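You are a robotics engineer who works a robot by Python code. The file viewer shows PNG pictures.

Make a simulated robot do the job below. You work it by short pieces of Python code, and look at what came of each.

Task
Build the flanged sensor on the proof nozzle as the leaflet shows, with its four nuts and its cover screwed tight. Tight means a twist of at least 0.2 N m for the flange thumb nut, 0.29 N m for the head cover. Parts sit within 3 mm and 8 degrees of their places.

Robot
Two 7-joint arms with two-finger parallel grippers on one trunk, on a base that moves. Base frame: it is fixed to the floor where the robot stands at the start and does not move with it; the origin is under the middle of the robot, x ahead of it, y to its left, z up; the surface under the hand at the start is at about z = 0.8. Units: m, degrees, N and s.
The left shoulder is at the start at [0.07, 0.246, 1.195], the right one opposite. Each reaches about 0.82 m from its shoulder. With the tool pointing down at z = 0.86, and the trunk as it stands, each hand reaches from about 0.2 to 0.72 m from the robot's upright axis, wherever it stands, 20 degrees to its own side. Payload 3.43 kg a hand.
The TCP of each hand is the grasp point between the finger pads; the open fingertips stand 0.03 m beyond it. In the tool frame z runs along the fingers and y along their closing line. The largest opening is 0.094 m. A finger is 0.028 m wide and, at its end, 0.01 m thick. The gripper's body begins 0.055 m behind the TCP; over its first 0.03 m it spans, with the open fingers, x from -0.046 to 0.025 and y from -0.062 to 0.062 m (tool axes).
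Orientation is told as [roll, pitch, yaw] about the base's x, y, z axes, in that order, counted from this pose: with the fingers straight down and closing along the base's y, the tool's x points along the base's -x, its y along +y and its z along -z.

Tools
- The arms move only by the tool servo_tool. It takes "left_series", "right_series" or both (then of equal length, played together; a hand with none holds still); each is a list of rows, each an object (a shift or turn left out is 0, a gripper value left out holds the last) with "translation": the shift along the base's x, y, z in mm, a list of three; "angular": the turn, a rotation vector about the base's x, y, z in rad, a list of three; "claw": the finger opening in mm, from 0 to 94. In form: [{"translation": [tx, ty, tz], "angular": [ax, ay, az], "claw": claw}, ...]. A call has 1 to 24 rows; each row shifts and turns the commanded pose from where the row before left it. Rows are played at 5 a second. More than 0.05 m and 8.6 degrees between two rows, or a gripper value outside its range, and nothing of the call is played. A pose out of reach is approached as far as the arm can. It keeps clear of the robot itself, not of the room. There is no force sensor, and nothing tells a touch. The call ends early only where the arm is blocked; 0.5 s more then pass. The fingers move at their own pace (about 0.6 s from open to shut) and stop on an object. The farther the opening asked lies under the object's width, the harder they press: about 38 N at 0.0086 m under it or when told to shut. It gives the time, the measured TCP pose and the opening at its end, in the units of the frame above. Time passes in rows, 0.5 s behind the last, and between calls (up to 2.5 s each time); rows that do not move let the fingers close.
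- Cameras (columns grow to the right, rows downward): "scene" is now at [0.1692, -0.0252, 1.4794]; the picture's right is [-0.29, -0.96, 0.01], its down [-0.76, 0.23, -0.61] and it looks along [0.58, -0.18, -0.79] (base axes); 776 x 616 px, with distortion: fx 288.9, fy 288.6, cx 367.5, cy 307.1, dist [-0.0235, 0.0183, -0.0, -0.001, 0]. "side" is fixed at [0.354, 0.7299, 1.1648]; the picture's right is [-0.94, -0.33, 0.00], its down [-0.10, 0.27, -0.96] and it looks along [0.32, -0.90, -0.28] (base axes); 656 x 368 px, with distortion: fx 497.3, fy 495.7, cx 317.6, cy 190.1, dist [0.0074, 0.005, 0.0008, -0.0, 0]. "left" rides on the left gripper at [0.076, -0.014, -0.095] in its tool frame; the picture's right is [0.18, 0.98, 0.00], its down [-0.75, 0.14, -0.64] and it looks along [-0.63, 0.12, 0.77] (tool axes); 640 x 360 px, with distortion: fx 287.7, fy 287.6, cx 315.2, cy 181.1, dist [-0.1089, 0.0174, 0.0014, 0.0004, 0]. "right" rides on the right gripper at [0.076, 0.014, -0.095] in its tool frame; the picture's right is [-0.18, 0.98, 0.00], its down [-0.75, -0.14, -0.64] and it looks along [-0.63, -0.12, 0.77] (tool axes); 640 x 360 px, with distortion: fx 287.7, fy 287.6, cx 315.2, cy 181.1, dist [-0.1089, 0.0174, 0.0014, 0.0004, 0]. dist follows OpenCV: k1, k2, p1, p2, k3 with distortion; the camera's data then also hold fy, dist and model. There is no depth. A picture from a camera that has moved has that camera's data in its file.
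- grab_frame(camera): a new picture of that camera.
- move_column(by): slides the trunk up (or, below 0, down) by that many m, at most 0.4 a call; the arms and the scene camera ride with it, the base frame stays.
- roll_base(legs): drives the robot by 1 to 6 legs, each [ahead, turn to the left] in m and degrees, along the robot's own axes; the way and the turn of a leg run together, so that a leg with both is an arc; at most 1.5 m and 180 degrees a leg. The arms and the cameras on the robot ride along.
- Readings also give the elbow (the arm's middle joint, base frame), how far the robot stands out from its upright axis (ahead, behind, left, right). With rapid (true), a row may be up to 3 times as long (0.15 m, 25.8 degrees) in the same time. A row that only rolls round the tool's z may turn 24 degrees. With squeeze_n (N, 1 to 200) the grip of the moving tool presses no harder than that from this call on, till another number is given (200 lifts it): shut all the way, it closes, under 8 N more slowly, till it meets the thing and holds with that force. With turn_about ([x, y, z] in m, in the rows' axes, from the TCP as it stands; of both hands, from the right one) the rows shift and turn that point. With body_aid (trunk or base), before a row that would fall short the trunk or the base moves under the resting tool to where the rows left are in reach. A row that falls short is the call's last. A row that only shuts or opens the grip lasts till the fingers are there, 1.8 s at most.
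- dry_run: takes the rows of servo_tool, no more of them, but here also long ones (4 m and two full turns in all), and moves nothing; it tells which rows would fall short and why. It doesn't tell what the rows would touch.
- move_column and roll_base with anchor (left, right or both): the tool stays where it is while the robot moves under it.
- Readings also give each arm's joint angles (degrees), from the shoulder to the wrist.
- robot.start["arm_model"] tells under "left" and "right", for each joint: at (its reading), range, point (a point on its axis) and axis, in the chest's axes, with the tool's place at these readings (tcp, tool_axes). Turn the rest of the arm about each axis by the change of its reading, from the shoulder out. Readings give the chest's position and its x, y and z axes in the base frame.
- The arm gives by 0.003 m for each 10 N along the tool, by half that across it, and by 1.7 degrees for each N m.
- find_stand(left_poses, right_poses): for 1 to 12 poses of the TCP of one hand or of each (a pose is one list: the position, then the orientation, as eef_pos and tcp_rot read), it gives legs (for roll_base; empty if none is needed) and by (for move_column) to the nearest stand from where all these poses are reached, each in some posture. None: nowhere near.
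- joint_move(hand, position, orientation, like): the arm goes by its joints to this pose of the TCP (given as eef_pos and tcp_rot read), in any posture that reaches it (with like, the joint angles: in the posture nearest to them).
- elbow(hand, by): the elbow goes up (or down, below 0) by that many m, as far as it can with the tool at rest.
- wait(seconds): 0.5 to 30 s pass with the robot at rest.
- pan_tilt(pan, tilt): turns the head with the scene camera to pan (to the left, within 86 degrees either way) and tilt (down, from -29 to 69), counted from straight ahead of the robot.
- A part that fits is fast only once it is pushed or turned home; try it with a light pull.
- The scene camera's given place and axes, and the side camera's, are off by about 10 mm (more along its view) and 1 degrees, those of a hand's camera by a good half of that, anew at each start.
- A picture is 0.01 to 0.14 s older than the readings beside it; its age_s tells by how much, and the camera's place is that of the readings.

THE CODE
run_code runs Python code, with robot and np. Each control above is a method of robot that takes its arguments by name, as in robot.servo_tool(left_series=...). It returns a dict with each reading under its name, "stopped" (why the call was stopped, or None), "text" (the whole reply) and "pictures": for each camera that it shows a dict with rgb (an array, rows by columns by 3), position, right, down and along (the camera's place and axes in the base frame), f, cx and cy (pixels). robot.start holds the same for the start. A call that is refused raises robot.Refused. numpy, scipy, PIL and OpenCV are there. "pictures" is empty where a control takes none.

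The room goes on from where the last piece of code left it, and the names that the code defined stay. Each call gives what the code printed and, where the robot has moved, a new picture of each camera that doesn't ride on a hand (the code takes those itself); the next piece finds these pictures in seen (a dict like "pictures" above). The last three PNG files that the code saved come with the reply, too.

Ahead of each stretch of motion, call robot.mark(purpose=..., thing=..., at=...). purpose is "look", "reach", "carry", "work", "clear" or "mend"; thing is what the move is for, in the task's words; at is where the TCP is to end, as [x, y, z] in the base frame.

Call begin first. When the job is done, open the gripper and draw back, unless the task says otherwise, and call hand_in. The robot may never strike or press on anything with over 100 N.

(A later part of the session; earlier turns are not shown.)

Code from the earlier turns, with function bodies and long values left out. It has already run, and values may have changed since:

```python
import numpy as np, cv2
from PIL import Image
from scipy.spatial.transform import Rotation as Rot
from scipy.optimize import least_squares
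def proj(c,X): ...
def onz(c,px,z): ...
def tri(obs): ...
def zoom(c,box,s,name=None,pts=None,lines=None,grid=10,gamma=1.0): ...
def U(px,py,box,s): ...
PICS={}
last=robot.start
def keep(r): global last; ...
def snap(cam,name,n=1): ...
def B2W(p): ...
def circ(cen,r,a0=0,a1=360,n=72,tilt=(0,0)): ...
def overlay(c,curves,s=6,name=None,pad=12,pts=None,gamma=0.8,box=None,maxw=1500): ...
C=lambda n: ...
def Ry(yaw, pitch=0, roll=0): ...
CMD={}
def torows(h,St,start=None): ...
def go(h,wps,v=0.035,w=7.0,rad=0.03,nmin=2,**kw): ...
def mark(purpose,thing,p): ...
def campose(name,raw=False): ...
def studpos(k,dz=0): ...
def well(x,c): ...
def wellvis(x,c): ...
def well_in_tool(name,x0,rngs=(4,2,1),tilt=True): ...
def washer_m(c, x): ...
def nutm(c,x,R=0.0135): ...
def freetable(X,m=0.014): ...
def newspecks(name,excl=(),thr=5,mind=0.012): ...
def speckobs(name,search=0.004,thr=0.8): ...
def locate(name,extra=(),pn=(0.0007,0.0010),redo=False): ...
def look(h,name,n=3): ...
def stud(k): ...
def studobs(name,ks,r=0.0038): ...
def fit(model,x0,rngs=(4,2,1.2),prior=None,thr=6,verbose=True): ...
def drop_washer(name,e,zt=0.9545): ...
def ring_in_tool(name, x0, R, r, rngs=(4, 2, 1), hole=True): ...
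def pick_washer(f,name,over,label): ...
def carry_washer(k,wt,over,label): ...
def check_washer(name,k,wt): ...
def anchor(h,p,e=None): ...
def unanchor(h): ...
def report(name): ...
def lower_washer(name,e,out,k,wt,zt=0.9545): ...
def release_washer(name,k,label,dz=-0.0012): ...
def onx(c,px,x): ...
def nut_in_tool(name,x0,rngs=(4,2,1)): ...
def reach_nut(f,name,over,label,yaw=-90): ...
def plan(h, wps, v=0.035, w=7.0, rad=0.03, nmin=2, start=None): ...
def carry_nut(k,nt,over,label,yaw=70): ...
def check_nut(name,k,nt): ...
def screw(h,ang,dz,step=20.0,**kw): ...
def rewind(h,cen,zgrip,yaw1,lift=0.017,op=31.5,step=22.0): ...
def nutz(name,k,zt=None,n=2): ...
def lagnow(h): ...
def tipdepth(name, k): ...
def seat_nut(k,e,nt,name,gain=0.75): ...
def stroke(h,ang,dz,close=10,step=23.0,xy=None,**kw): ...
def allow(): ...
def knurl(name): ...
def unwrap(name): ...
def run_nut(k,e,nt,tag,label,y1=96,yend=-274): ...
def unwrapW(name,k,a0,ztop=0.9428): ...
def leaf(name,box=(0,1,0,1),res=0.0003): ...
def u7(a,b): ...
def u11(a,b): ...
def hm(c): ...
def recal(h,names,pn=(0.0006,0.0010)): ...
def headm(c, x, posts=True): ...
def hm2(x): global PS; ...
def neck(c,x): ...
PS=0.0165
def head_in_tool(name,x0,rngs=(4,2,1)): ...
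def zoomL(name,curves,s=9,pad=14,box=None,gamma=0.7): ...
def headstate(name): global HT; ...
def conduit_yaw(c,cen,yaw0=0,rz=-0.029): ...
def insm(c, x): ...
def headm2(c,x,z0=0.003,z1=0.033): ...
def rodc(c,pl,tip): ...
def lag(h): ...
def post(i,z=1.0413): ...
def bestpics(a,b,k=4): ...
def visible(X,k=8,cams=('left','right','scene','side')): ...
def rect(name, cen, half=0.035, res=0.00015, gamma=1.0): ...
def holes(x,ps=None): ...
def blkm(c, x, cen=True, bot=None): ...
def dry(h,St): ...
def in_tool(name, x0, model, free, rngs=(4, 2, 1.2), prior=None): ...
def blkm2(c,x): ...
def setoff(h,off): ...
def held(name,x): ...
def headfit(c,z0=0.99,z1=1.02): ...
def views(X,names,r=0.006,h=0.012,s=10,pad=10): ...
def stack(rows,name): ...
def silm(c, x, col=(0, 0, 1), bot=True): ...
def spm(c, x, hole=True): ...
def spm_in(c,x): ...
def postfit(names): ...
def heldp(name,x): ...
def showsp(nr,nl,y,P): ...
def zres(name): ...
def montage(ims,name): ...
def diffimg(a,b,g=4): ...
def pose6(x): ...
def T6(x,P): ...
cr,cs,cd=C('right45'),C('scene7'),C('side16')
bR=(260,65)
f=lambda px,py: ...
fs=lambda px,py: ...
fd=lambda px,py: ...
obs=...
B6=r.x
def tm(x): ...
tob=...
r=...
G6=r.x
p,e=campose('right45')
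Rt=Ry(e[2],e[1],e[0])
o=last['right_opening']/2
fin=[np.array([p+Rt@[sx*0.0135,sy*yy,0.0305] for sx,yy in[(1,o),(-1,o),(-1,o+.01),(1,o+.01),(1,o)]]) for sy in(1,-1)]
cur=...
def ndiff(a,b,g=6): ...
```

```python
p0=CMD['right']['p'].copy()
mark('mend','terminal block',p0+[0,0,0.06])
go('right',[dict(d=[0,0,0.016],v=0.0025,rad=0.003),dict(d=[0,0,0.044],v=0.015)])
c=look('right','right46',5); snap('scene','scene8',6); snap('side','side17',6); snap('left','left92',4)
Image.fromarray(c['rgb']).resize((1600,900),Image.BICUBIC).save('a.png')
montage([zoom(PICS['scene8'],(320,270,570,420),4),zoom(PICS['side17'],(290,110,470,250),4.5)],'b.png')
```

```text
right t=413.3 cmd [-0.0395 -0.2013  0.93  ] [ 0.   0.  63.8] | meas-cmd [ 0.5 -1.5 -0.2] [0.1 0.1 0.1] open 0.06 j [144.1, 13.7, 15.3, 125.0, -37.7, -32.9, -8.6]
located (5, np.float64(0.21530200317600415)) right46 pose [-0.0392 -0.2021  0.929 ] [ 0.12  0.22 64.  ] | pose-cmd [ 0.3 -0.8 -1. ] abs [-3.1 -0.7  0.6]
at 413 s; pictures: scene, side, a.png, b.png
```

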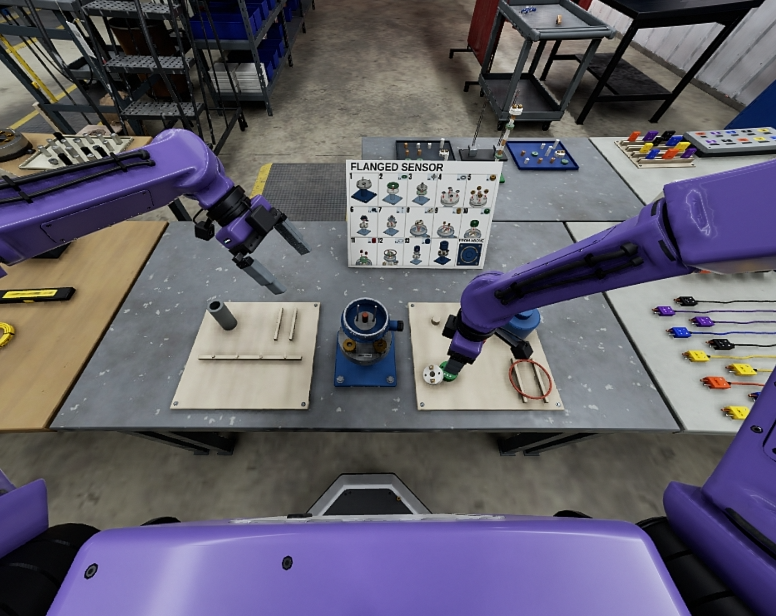

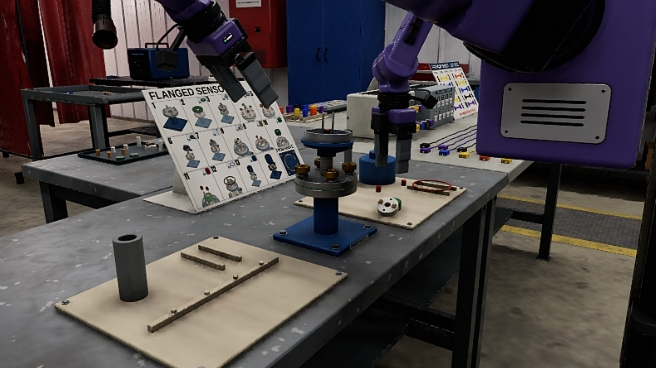

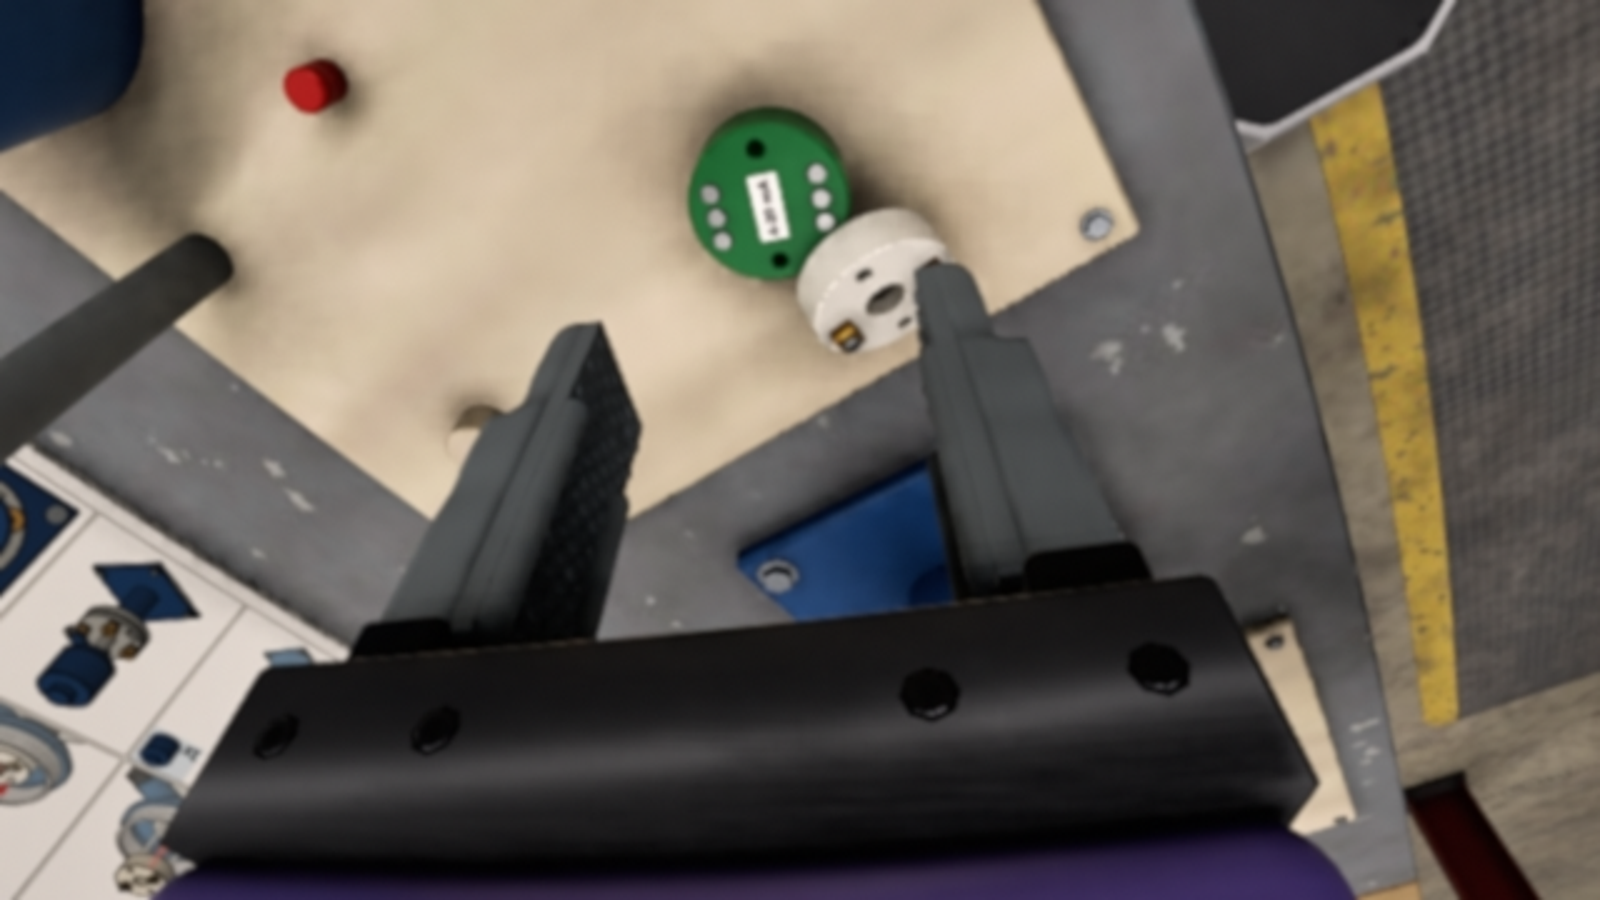

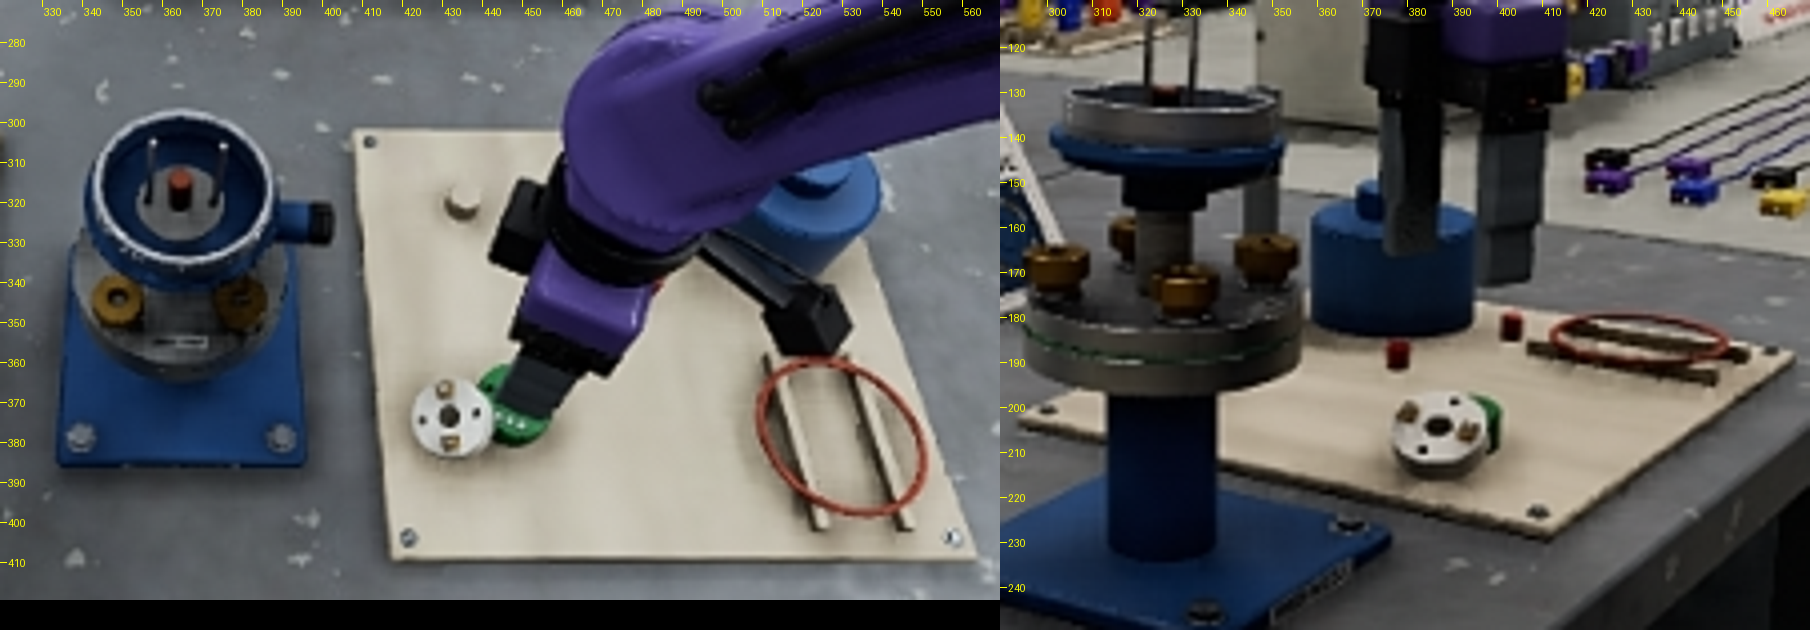

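```python
stack([[zoom(PICS['scene8'],(325,290,410,392),7,gamma=0.5),zoom(PICS['left92'],(235,5,355,180),4.2,gamma=0.5).rotate(180),zoom(PICS['side17'],(270,105,385,260),4.7,gamma=0.55)]],'a.png')
stack([[zoom(PICS['side17'],(380,190,656,368),3.4,gamma=0.4,grid=20),zoom(PICS['left92'],(0,0,260,200),3.2,gamma=0.5,grid=20).rotate(180)],[zoom(PICS['right46'],(470,0,640,360),2,gamma=0.6,grid=20),zoom(PICS['right45'],(470,0,640,360),2,gamma=0.6,grid=20)]],'b.png')
print(robot.start['text'])
```

```text
time: 0.0
left_eef_pos: [0.5198, 0.1468, 1.1046]
left_tcp_rot: [-0.1, 0.0, -0.2]
left_opening: 0.0941
left_joint angles: [146.9, 23.4, 37.0, 101.3, -18.8, -78.4, 64.5]
left_elbow: [0.2377, 0.3458, 1.4093]
right_eef_pos: [0.3524, -0.6248, 1.1678]
right_tcp_rot: [0.3, -0.1, 0.0]
right_opening: 0.0941
right_joint angles: [156.5, 10.6, -63.8, 90.2, 43.2, -83.5, -45.5]
right_elbow: [0.1937, -0.3254, 1.4444]
trunk travel left (down, up): [-0.775, 0.065]
robot x, y, heading: [-0.0008, -0.0003, -0.1]
stands out: [0.578, 0.271, 0.42, 0.687]
chest position: [0.0314, 0.0005, 1.1996]
chest axes: [[0.9997, 0.0004, -0.0251], [-0.0004, 1.0, 0.0001], [0.0251, -0.0001, 0.9997]]
head pan, tilt: [-17.0, 50.9]
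at 413 s; pictures: a.png, b.png
```

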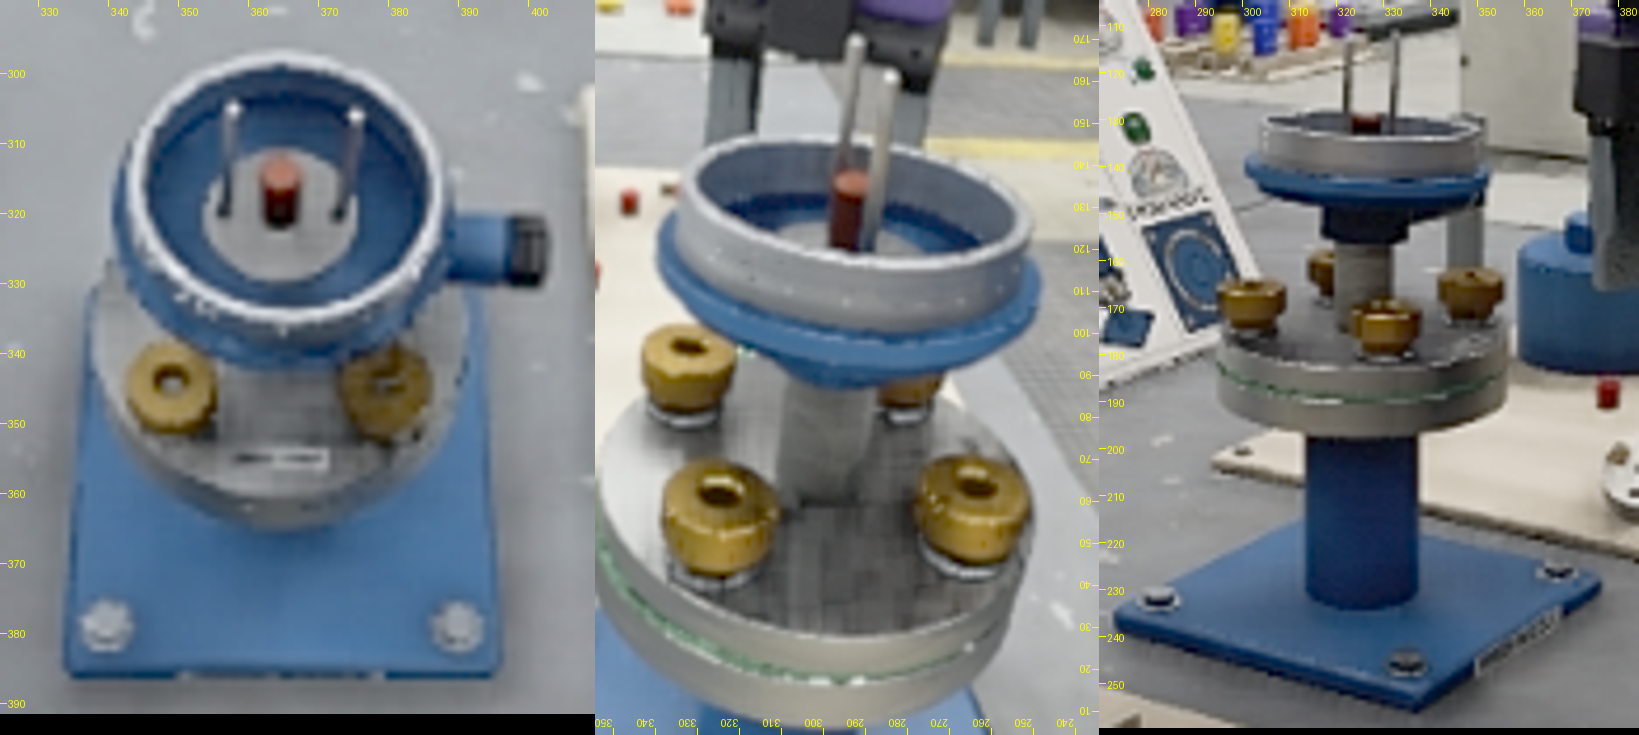

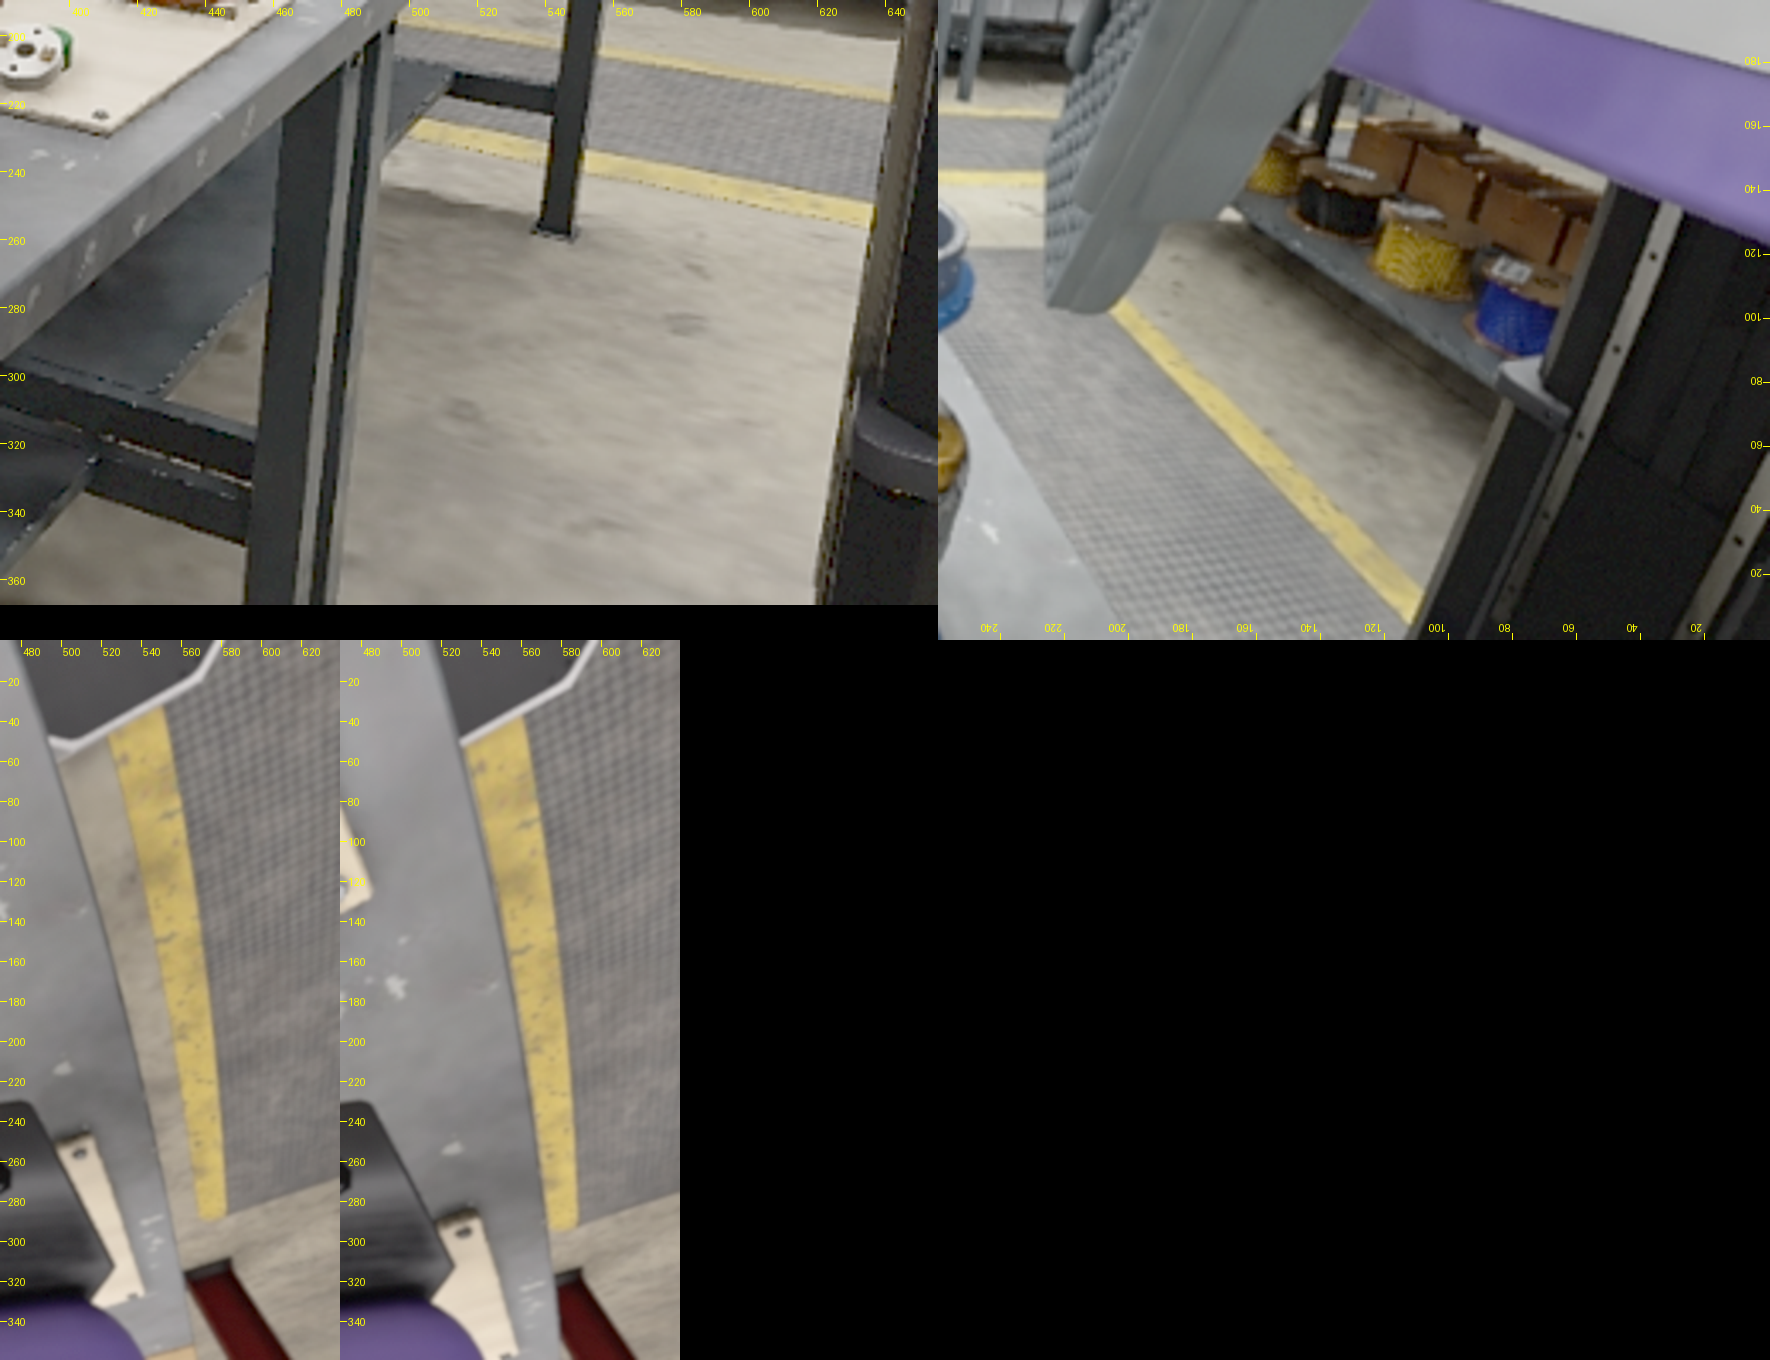

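```python
mark('look','spacer',CMD['right']['p'])
keep(robot.pan_tilt(pan=-70,tilt=69)); snap('scene','scene9',8)
zoom(PICS['scene9'],(0,0,776,616),2.2,'a.png',gamma=0.65,grid=20)
```

```text
at 415 s; pictures: scene, side, a.png
```

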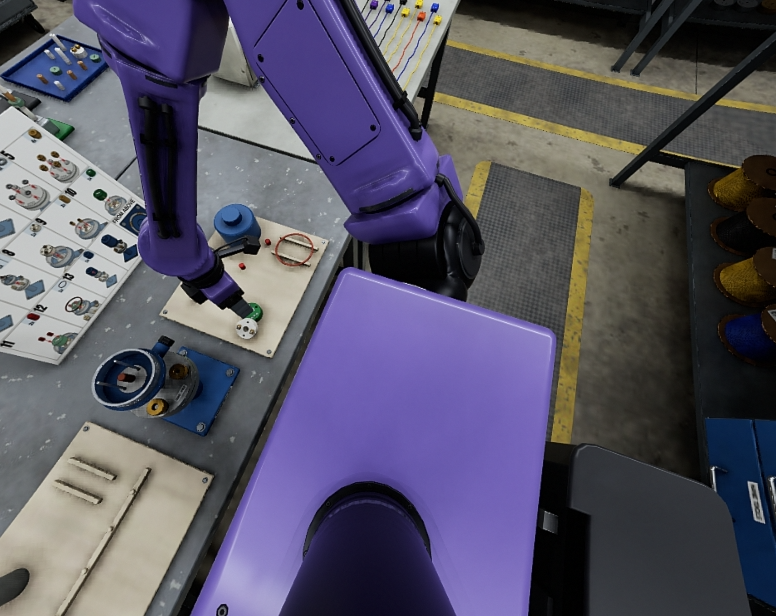

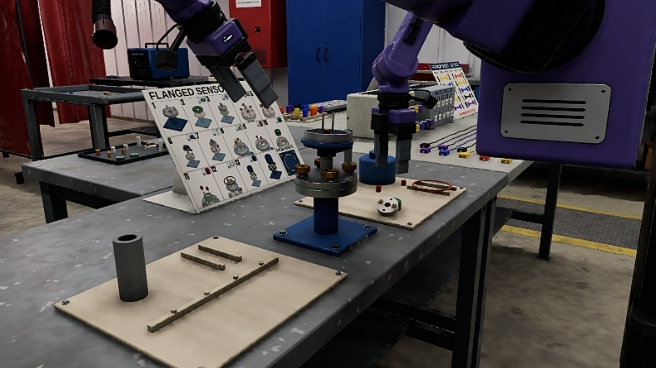

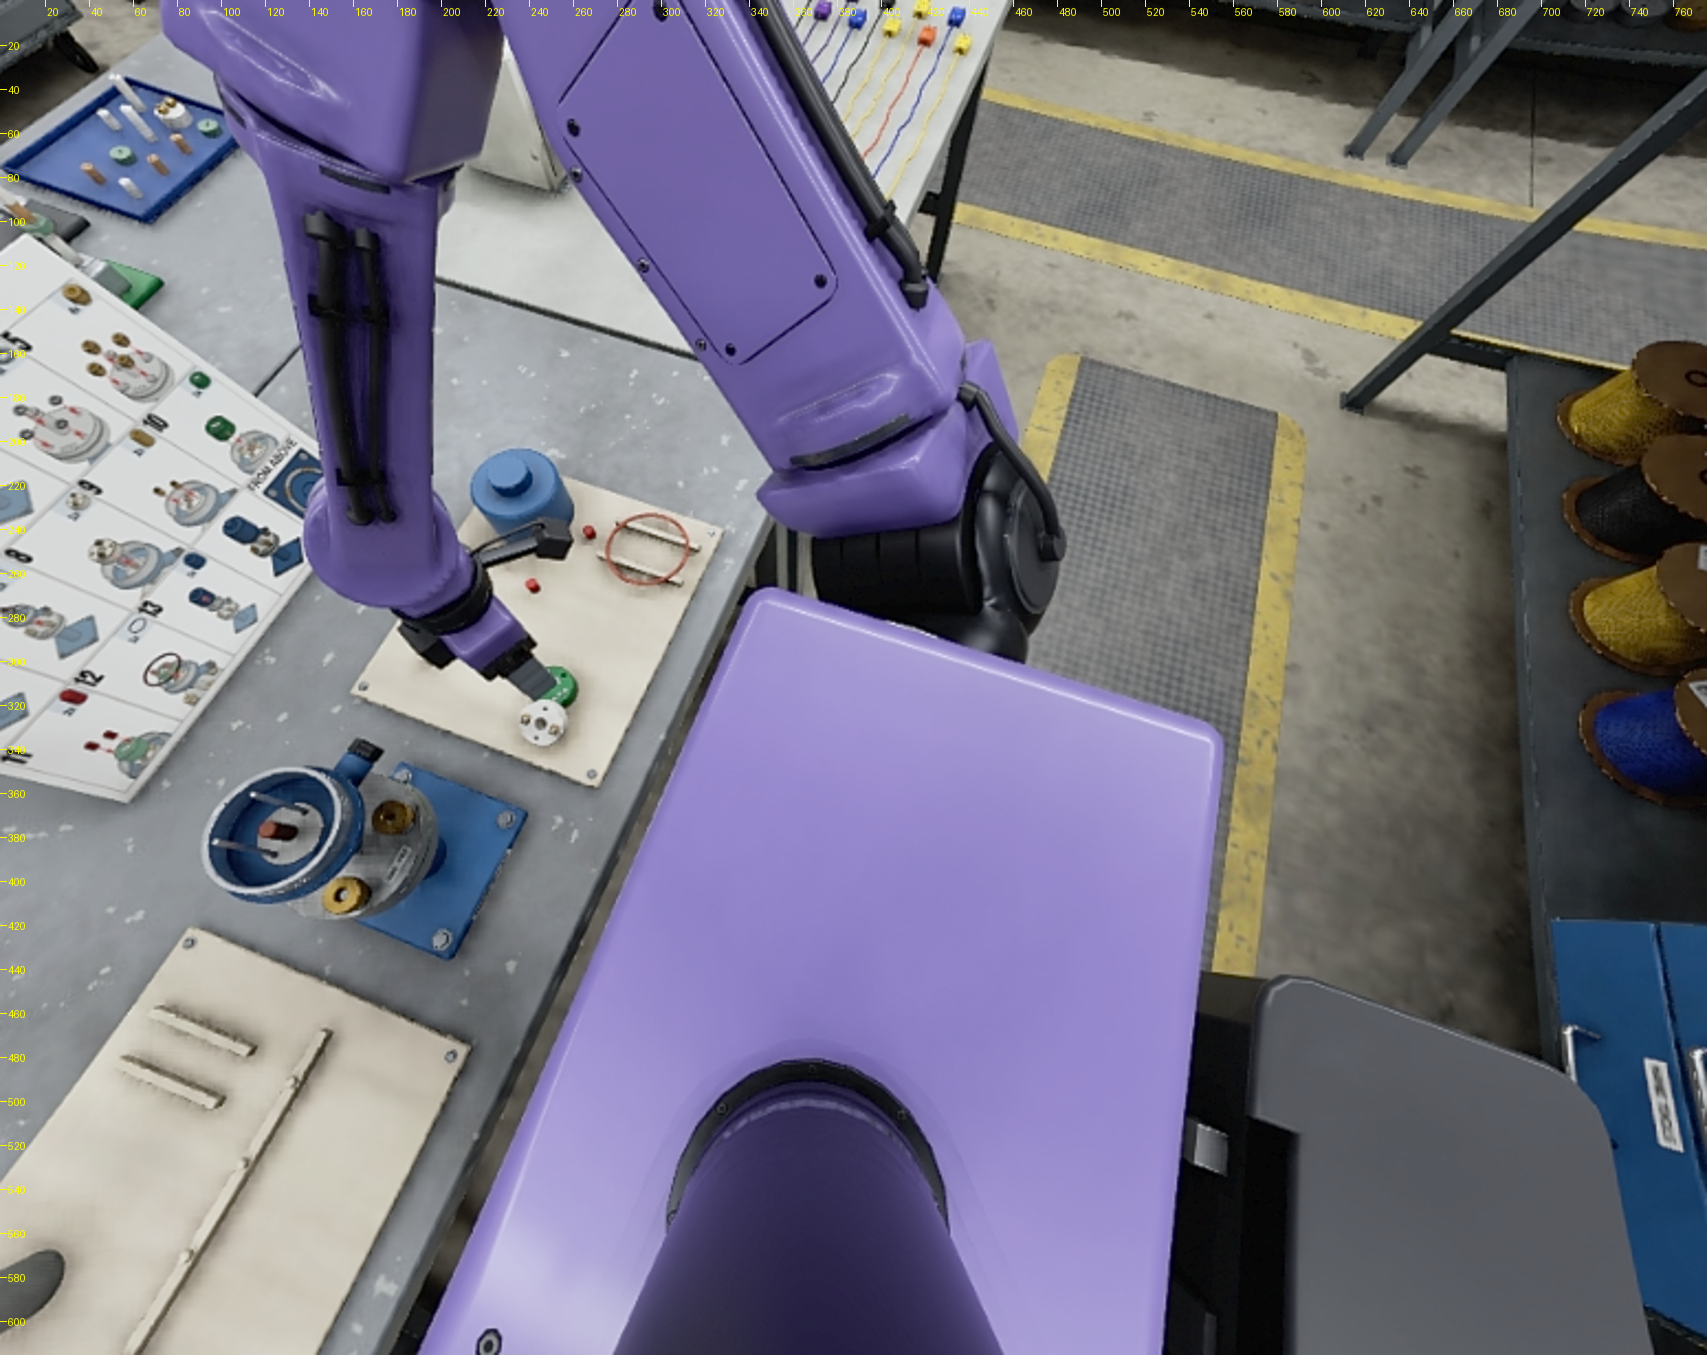

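```python
c9=C('scene9'); f9=lambda px,py:U(px,py,(0,0),2.2)
print('robot axis',B2W([0.1792,-0.0204,0]),'chest',B2W(last['chest position']),'scene cam',C('scene8')['position'])
print('rear bench leg',onz(c9,f9(1350,408),0),'mat corners',onz(c9,f9(1052,357),0),onz(c9,f9(1303,425),0),'mat edge',onz(c9,f9(1255,970),0))
print('shelf edge at z .15/.2',[onz(c9,f9(*q),z).round(2) for z in(.15,.22) for q in[(1507,362),(1540,950)]])
print('right table leg',onz(c9,f9(935,280),0))
c8=C('scene8')
print('table edge',onz(c8,(367,428),0.7986),'base front',[onz(c8,(367,473),z).round(3) for z in(0.05,0.1,0.2)],'legs',onz(c8,(507,455),0),onz(c8,(225,455),0))
print('spacer',[onz(c8,(397.7,498),z).round(3) for z in(0.2,0.25,0.3,0.35)])
St=plan('right',[dict(p=[-0.12,-0.33,0.98],yaw=80,rad=0.06),dict(p=[-0.23,-0.40,0.96],yaw=95)],v=0.045); dry('right',St)
```

```text
robot axis [-0.4682 -0.0082  0.    ] chest [-0.4386 -0.01    1.1979] scene cam [-0.2956 -0.0113  1.4836]
rear bench leg [-1.4718 -2.0068  0.    ] mat corners [-0.5669 -1.8795  0.    ] [-1.3393 -1.8874  0.    ] mat edge [-1.3368 -0.3033  0.    ]
shelf edge at z .15/.2 [array([-1.77, -2.13,  0.15]), array([-1.76, -0.51,  0.15]), array([-1.69, -2.02,  0.22]), array([-1.68, -0.48,  0.22])]
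right table leg [-0.134  -2.0729  0.    ]
table edge [-0.1644 -0.0108  0.7986] base front [array([-0.205, -0.009,  0.05 ]), array([-0.208, -0.009,  0.1  ]), array([-0.215, -0.009,  0.2  ])] legs [-0.137  -0.6575  0.    ] [-0.1246  0.6466  0.    ]
spacer [array([-0.297, -0.123,  0.2  ]), array([-0.297, -0.119,  0.25 ]), array([-0.297, -0.114,  0.3  ]), array([-0.297, -0.11 ,  0.35 ])]
right hand would fall short: row 7, 8, 9 (row 7: joint 1, 4 at its end (1 is at the shoulder); short by 0.037 m and 4.0 degrees; the last pose is in reach with the trunk moved by -0.2 m; with body_aid the robot looks for a place from which the rows are in reach)
at 415 s; pictures: scene, side
```

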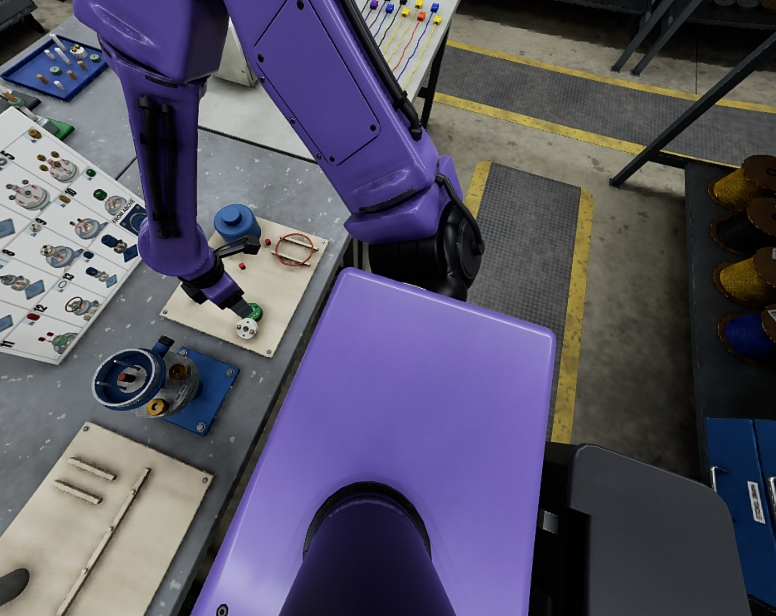

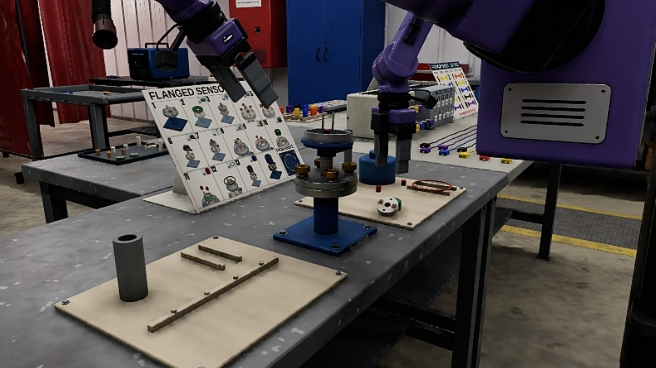

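```python
def dryt(h,wps,**kw):
    St=plan(h,wps,**kw); idx=np.unique(np.linspace(0,len(St)-1,min(len(St),22)).round().astype(int))
    r=robot.dry_run(**{h+'_series':torows(h,St[idx])}); return r['text'][:420]
for p,yaw in [([-0.22,-0.56,0.92],100),([-0.25,-0.6,0.9],95),([-0.22,-0.5,0.88],110),([-0.28,-0.62,0.88],95)]:
    print(p,yaw,dryt('right',[dict(p=[-0.09,-0.42,0.96],yaw=80,rad=0.08),dict(p=p,yaw=yaw)],v=0.045))
```

```text
[-0.22, -0.56, 0.92] 100 every row is in reach
[-0.25, -0.6, 0.9] 95 every row is in reach
[-0.22, -0.5, 0.88] 110 every row is in reach
[-0.28, -0.62, 0.88] 95 every row is in reach
at 415 s; pictures: scene, side
```

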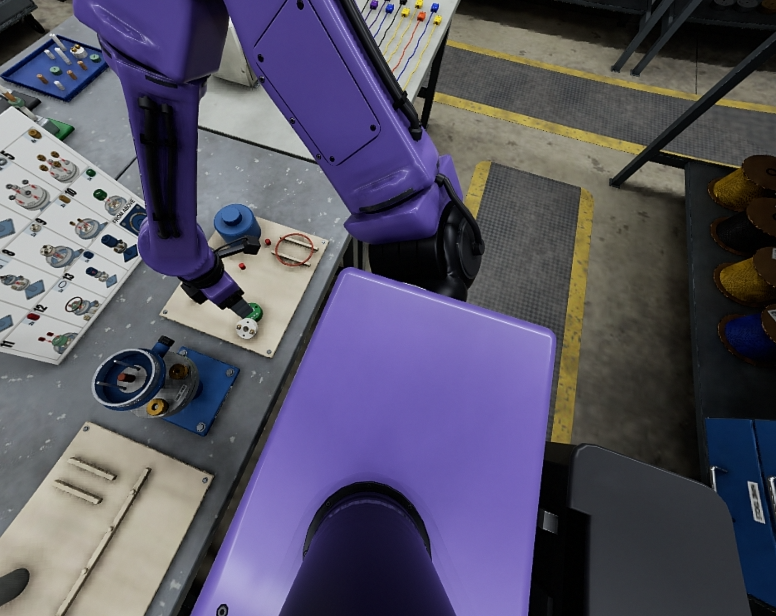

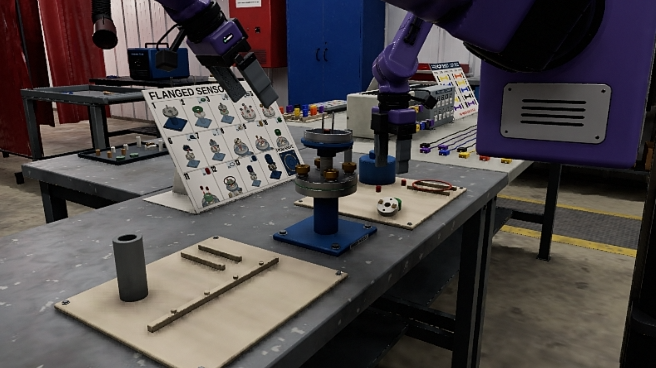

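```python
keep(robot.pan_tilt(pan=0,tilt=55))
mark('look','spacer',[-0.25,-0.6,0.9])
go('right',[dict(p=[-0.09,-0.42,0.96],yaw=80,claw=80,rad=0.08),dict(p=[-0.25,-0.6,0.9],yaw=95,claw=94)],v=0.045)
snap('right','right47',10); snap('scene','scene10',8); snap('left','left93',4)
zoom(PICS['right47'],(0,0,640,360),2.9,'a.png',gamma=0.7,grid=20)
```

```text
right t=421.0 cmd [-0.25 -0.6   0.9 ] [ 0.  0. 95.] | meas-cmd [ 6.1 -0.2  0.1] [ 1.1  0.1 -0.1] open 0.0923 j [172.0, 42.2, -65.5, 116.3, -14.9, -26.3, -140.0]
at 421 s; pictures: scene, side, a.png
```

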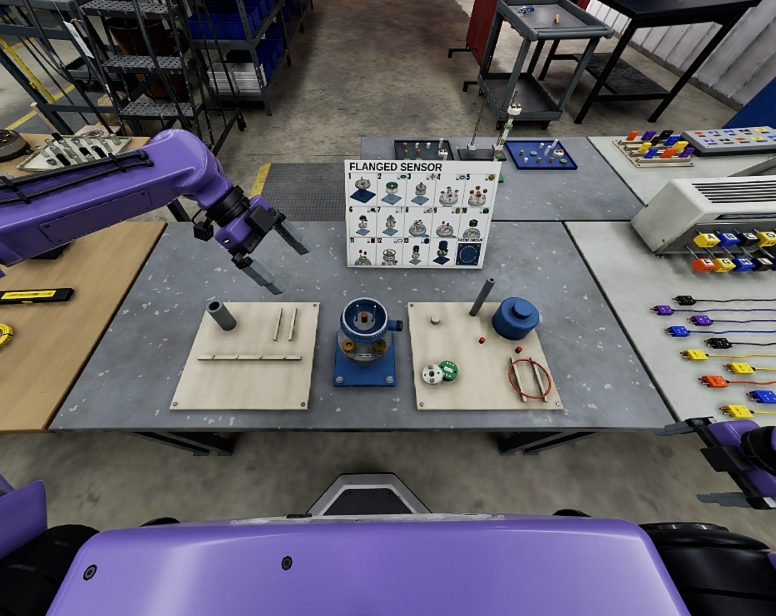

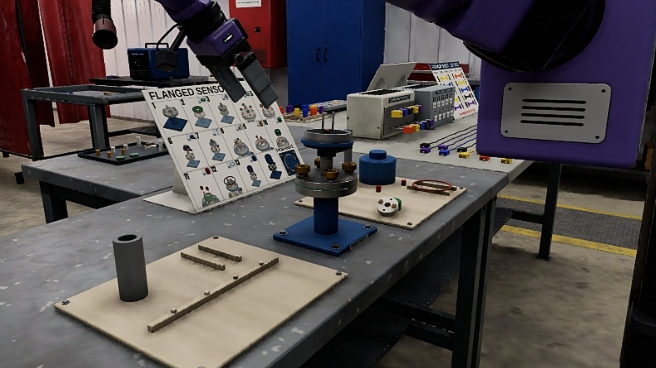

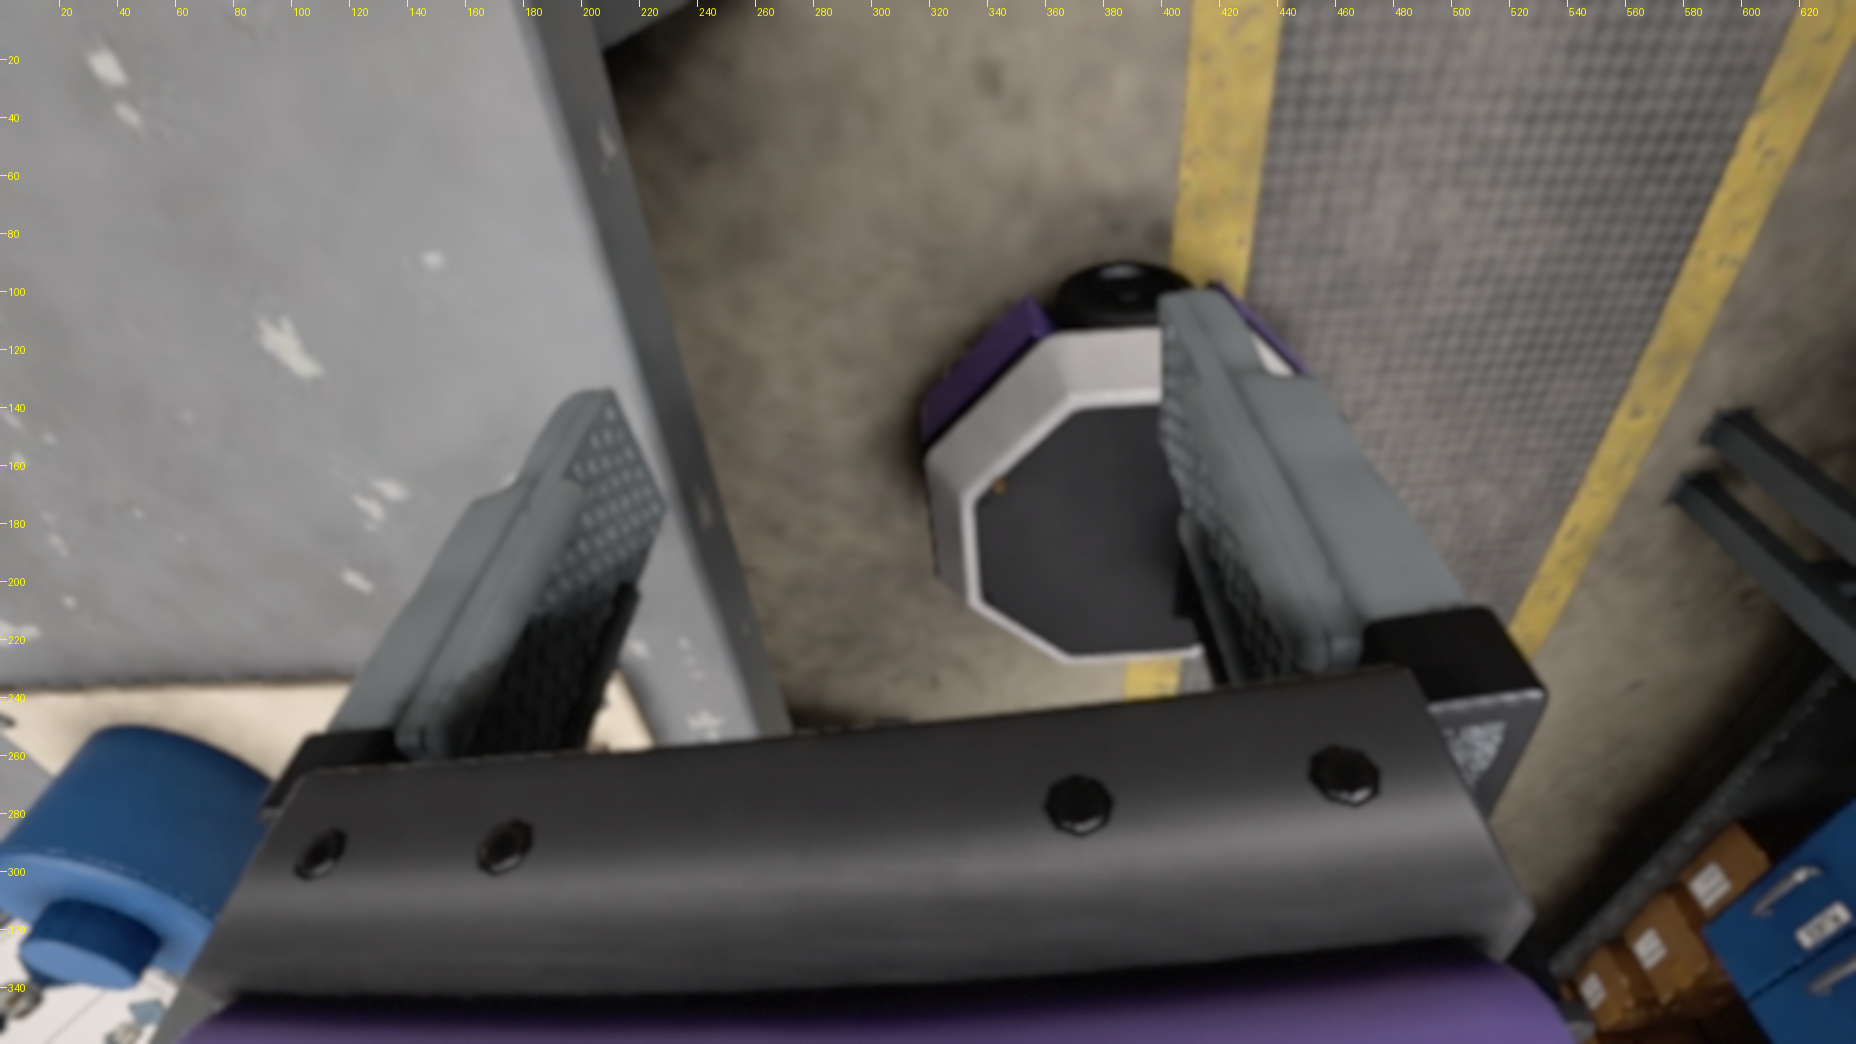

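```python
from scipy.ndimage import gaussian_filter as gf, median_filter
def brass(name,g=1500,t=0.03):
    A=PICS[name]['rgbf'].astype(np.float32); y=(A[...,0]-A[...,2])/(A.mean(2)+30); y=gf(y,0.7); d=y-median_filter(y,9)
    out=255*(A/255)**0.7*0.5; m=np.clip(d-t,0,1)*g; out[...,0]+=m; out[...,1]+=m*0.3
    return np.clip(out,0,255).astype(np.uint8)
zoom(brass('right47'),(0,0,640,360),2.9,'a.png',grid=20)
zoom(brass('scene10'),(0,180,776,560),2.4,'b.png',grid=20)
zoom(brass('scene9'),(0,0,776,616),2.0,'c.png',grid=20)
def blob(name,q,r=4):
    A=PICS[name]['rgbf']; x0,y0=int(round(q[0])),int(round(q[1])); P=A[y0-r:y0+r+1,x0-r:x0+r+1]; y=P[...,0]-P[...,2]; y=np.clip(y-np.median(y),0,None)**1.5
    Y,X=np.mgrid[-r:r+1,-r:r+1]; return np.array([x0+(X*y).sum()/y.sum(),y0+(Y*y).sum()/y.sum()])
print(locate('right47'),locate('scene10'))
qa=blob('right47',(344,167)); qb=blob('scene10',(397.5,498)); print(qa,qb,tri([(C('right47'),qa),(C('scene10'),qb)]))
```

```text
(3, np.float64(0.1417355362525859)) (128, np.float64(0.09704129989301837))
[344.0766 166.8881] [397.7636 497.7775] (array([-0.2976, -0.1189,  0.2557]), [[-0.0, 0.0], [0.0, 0.0]])
at 421 s; pictures: a.png, b.png, c.png
```

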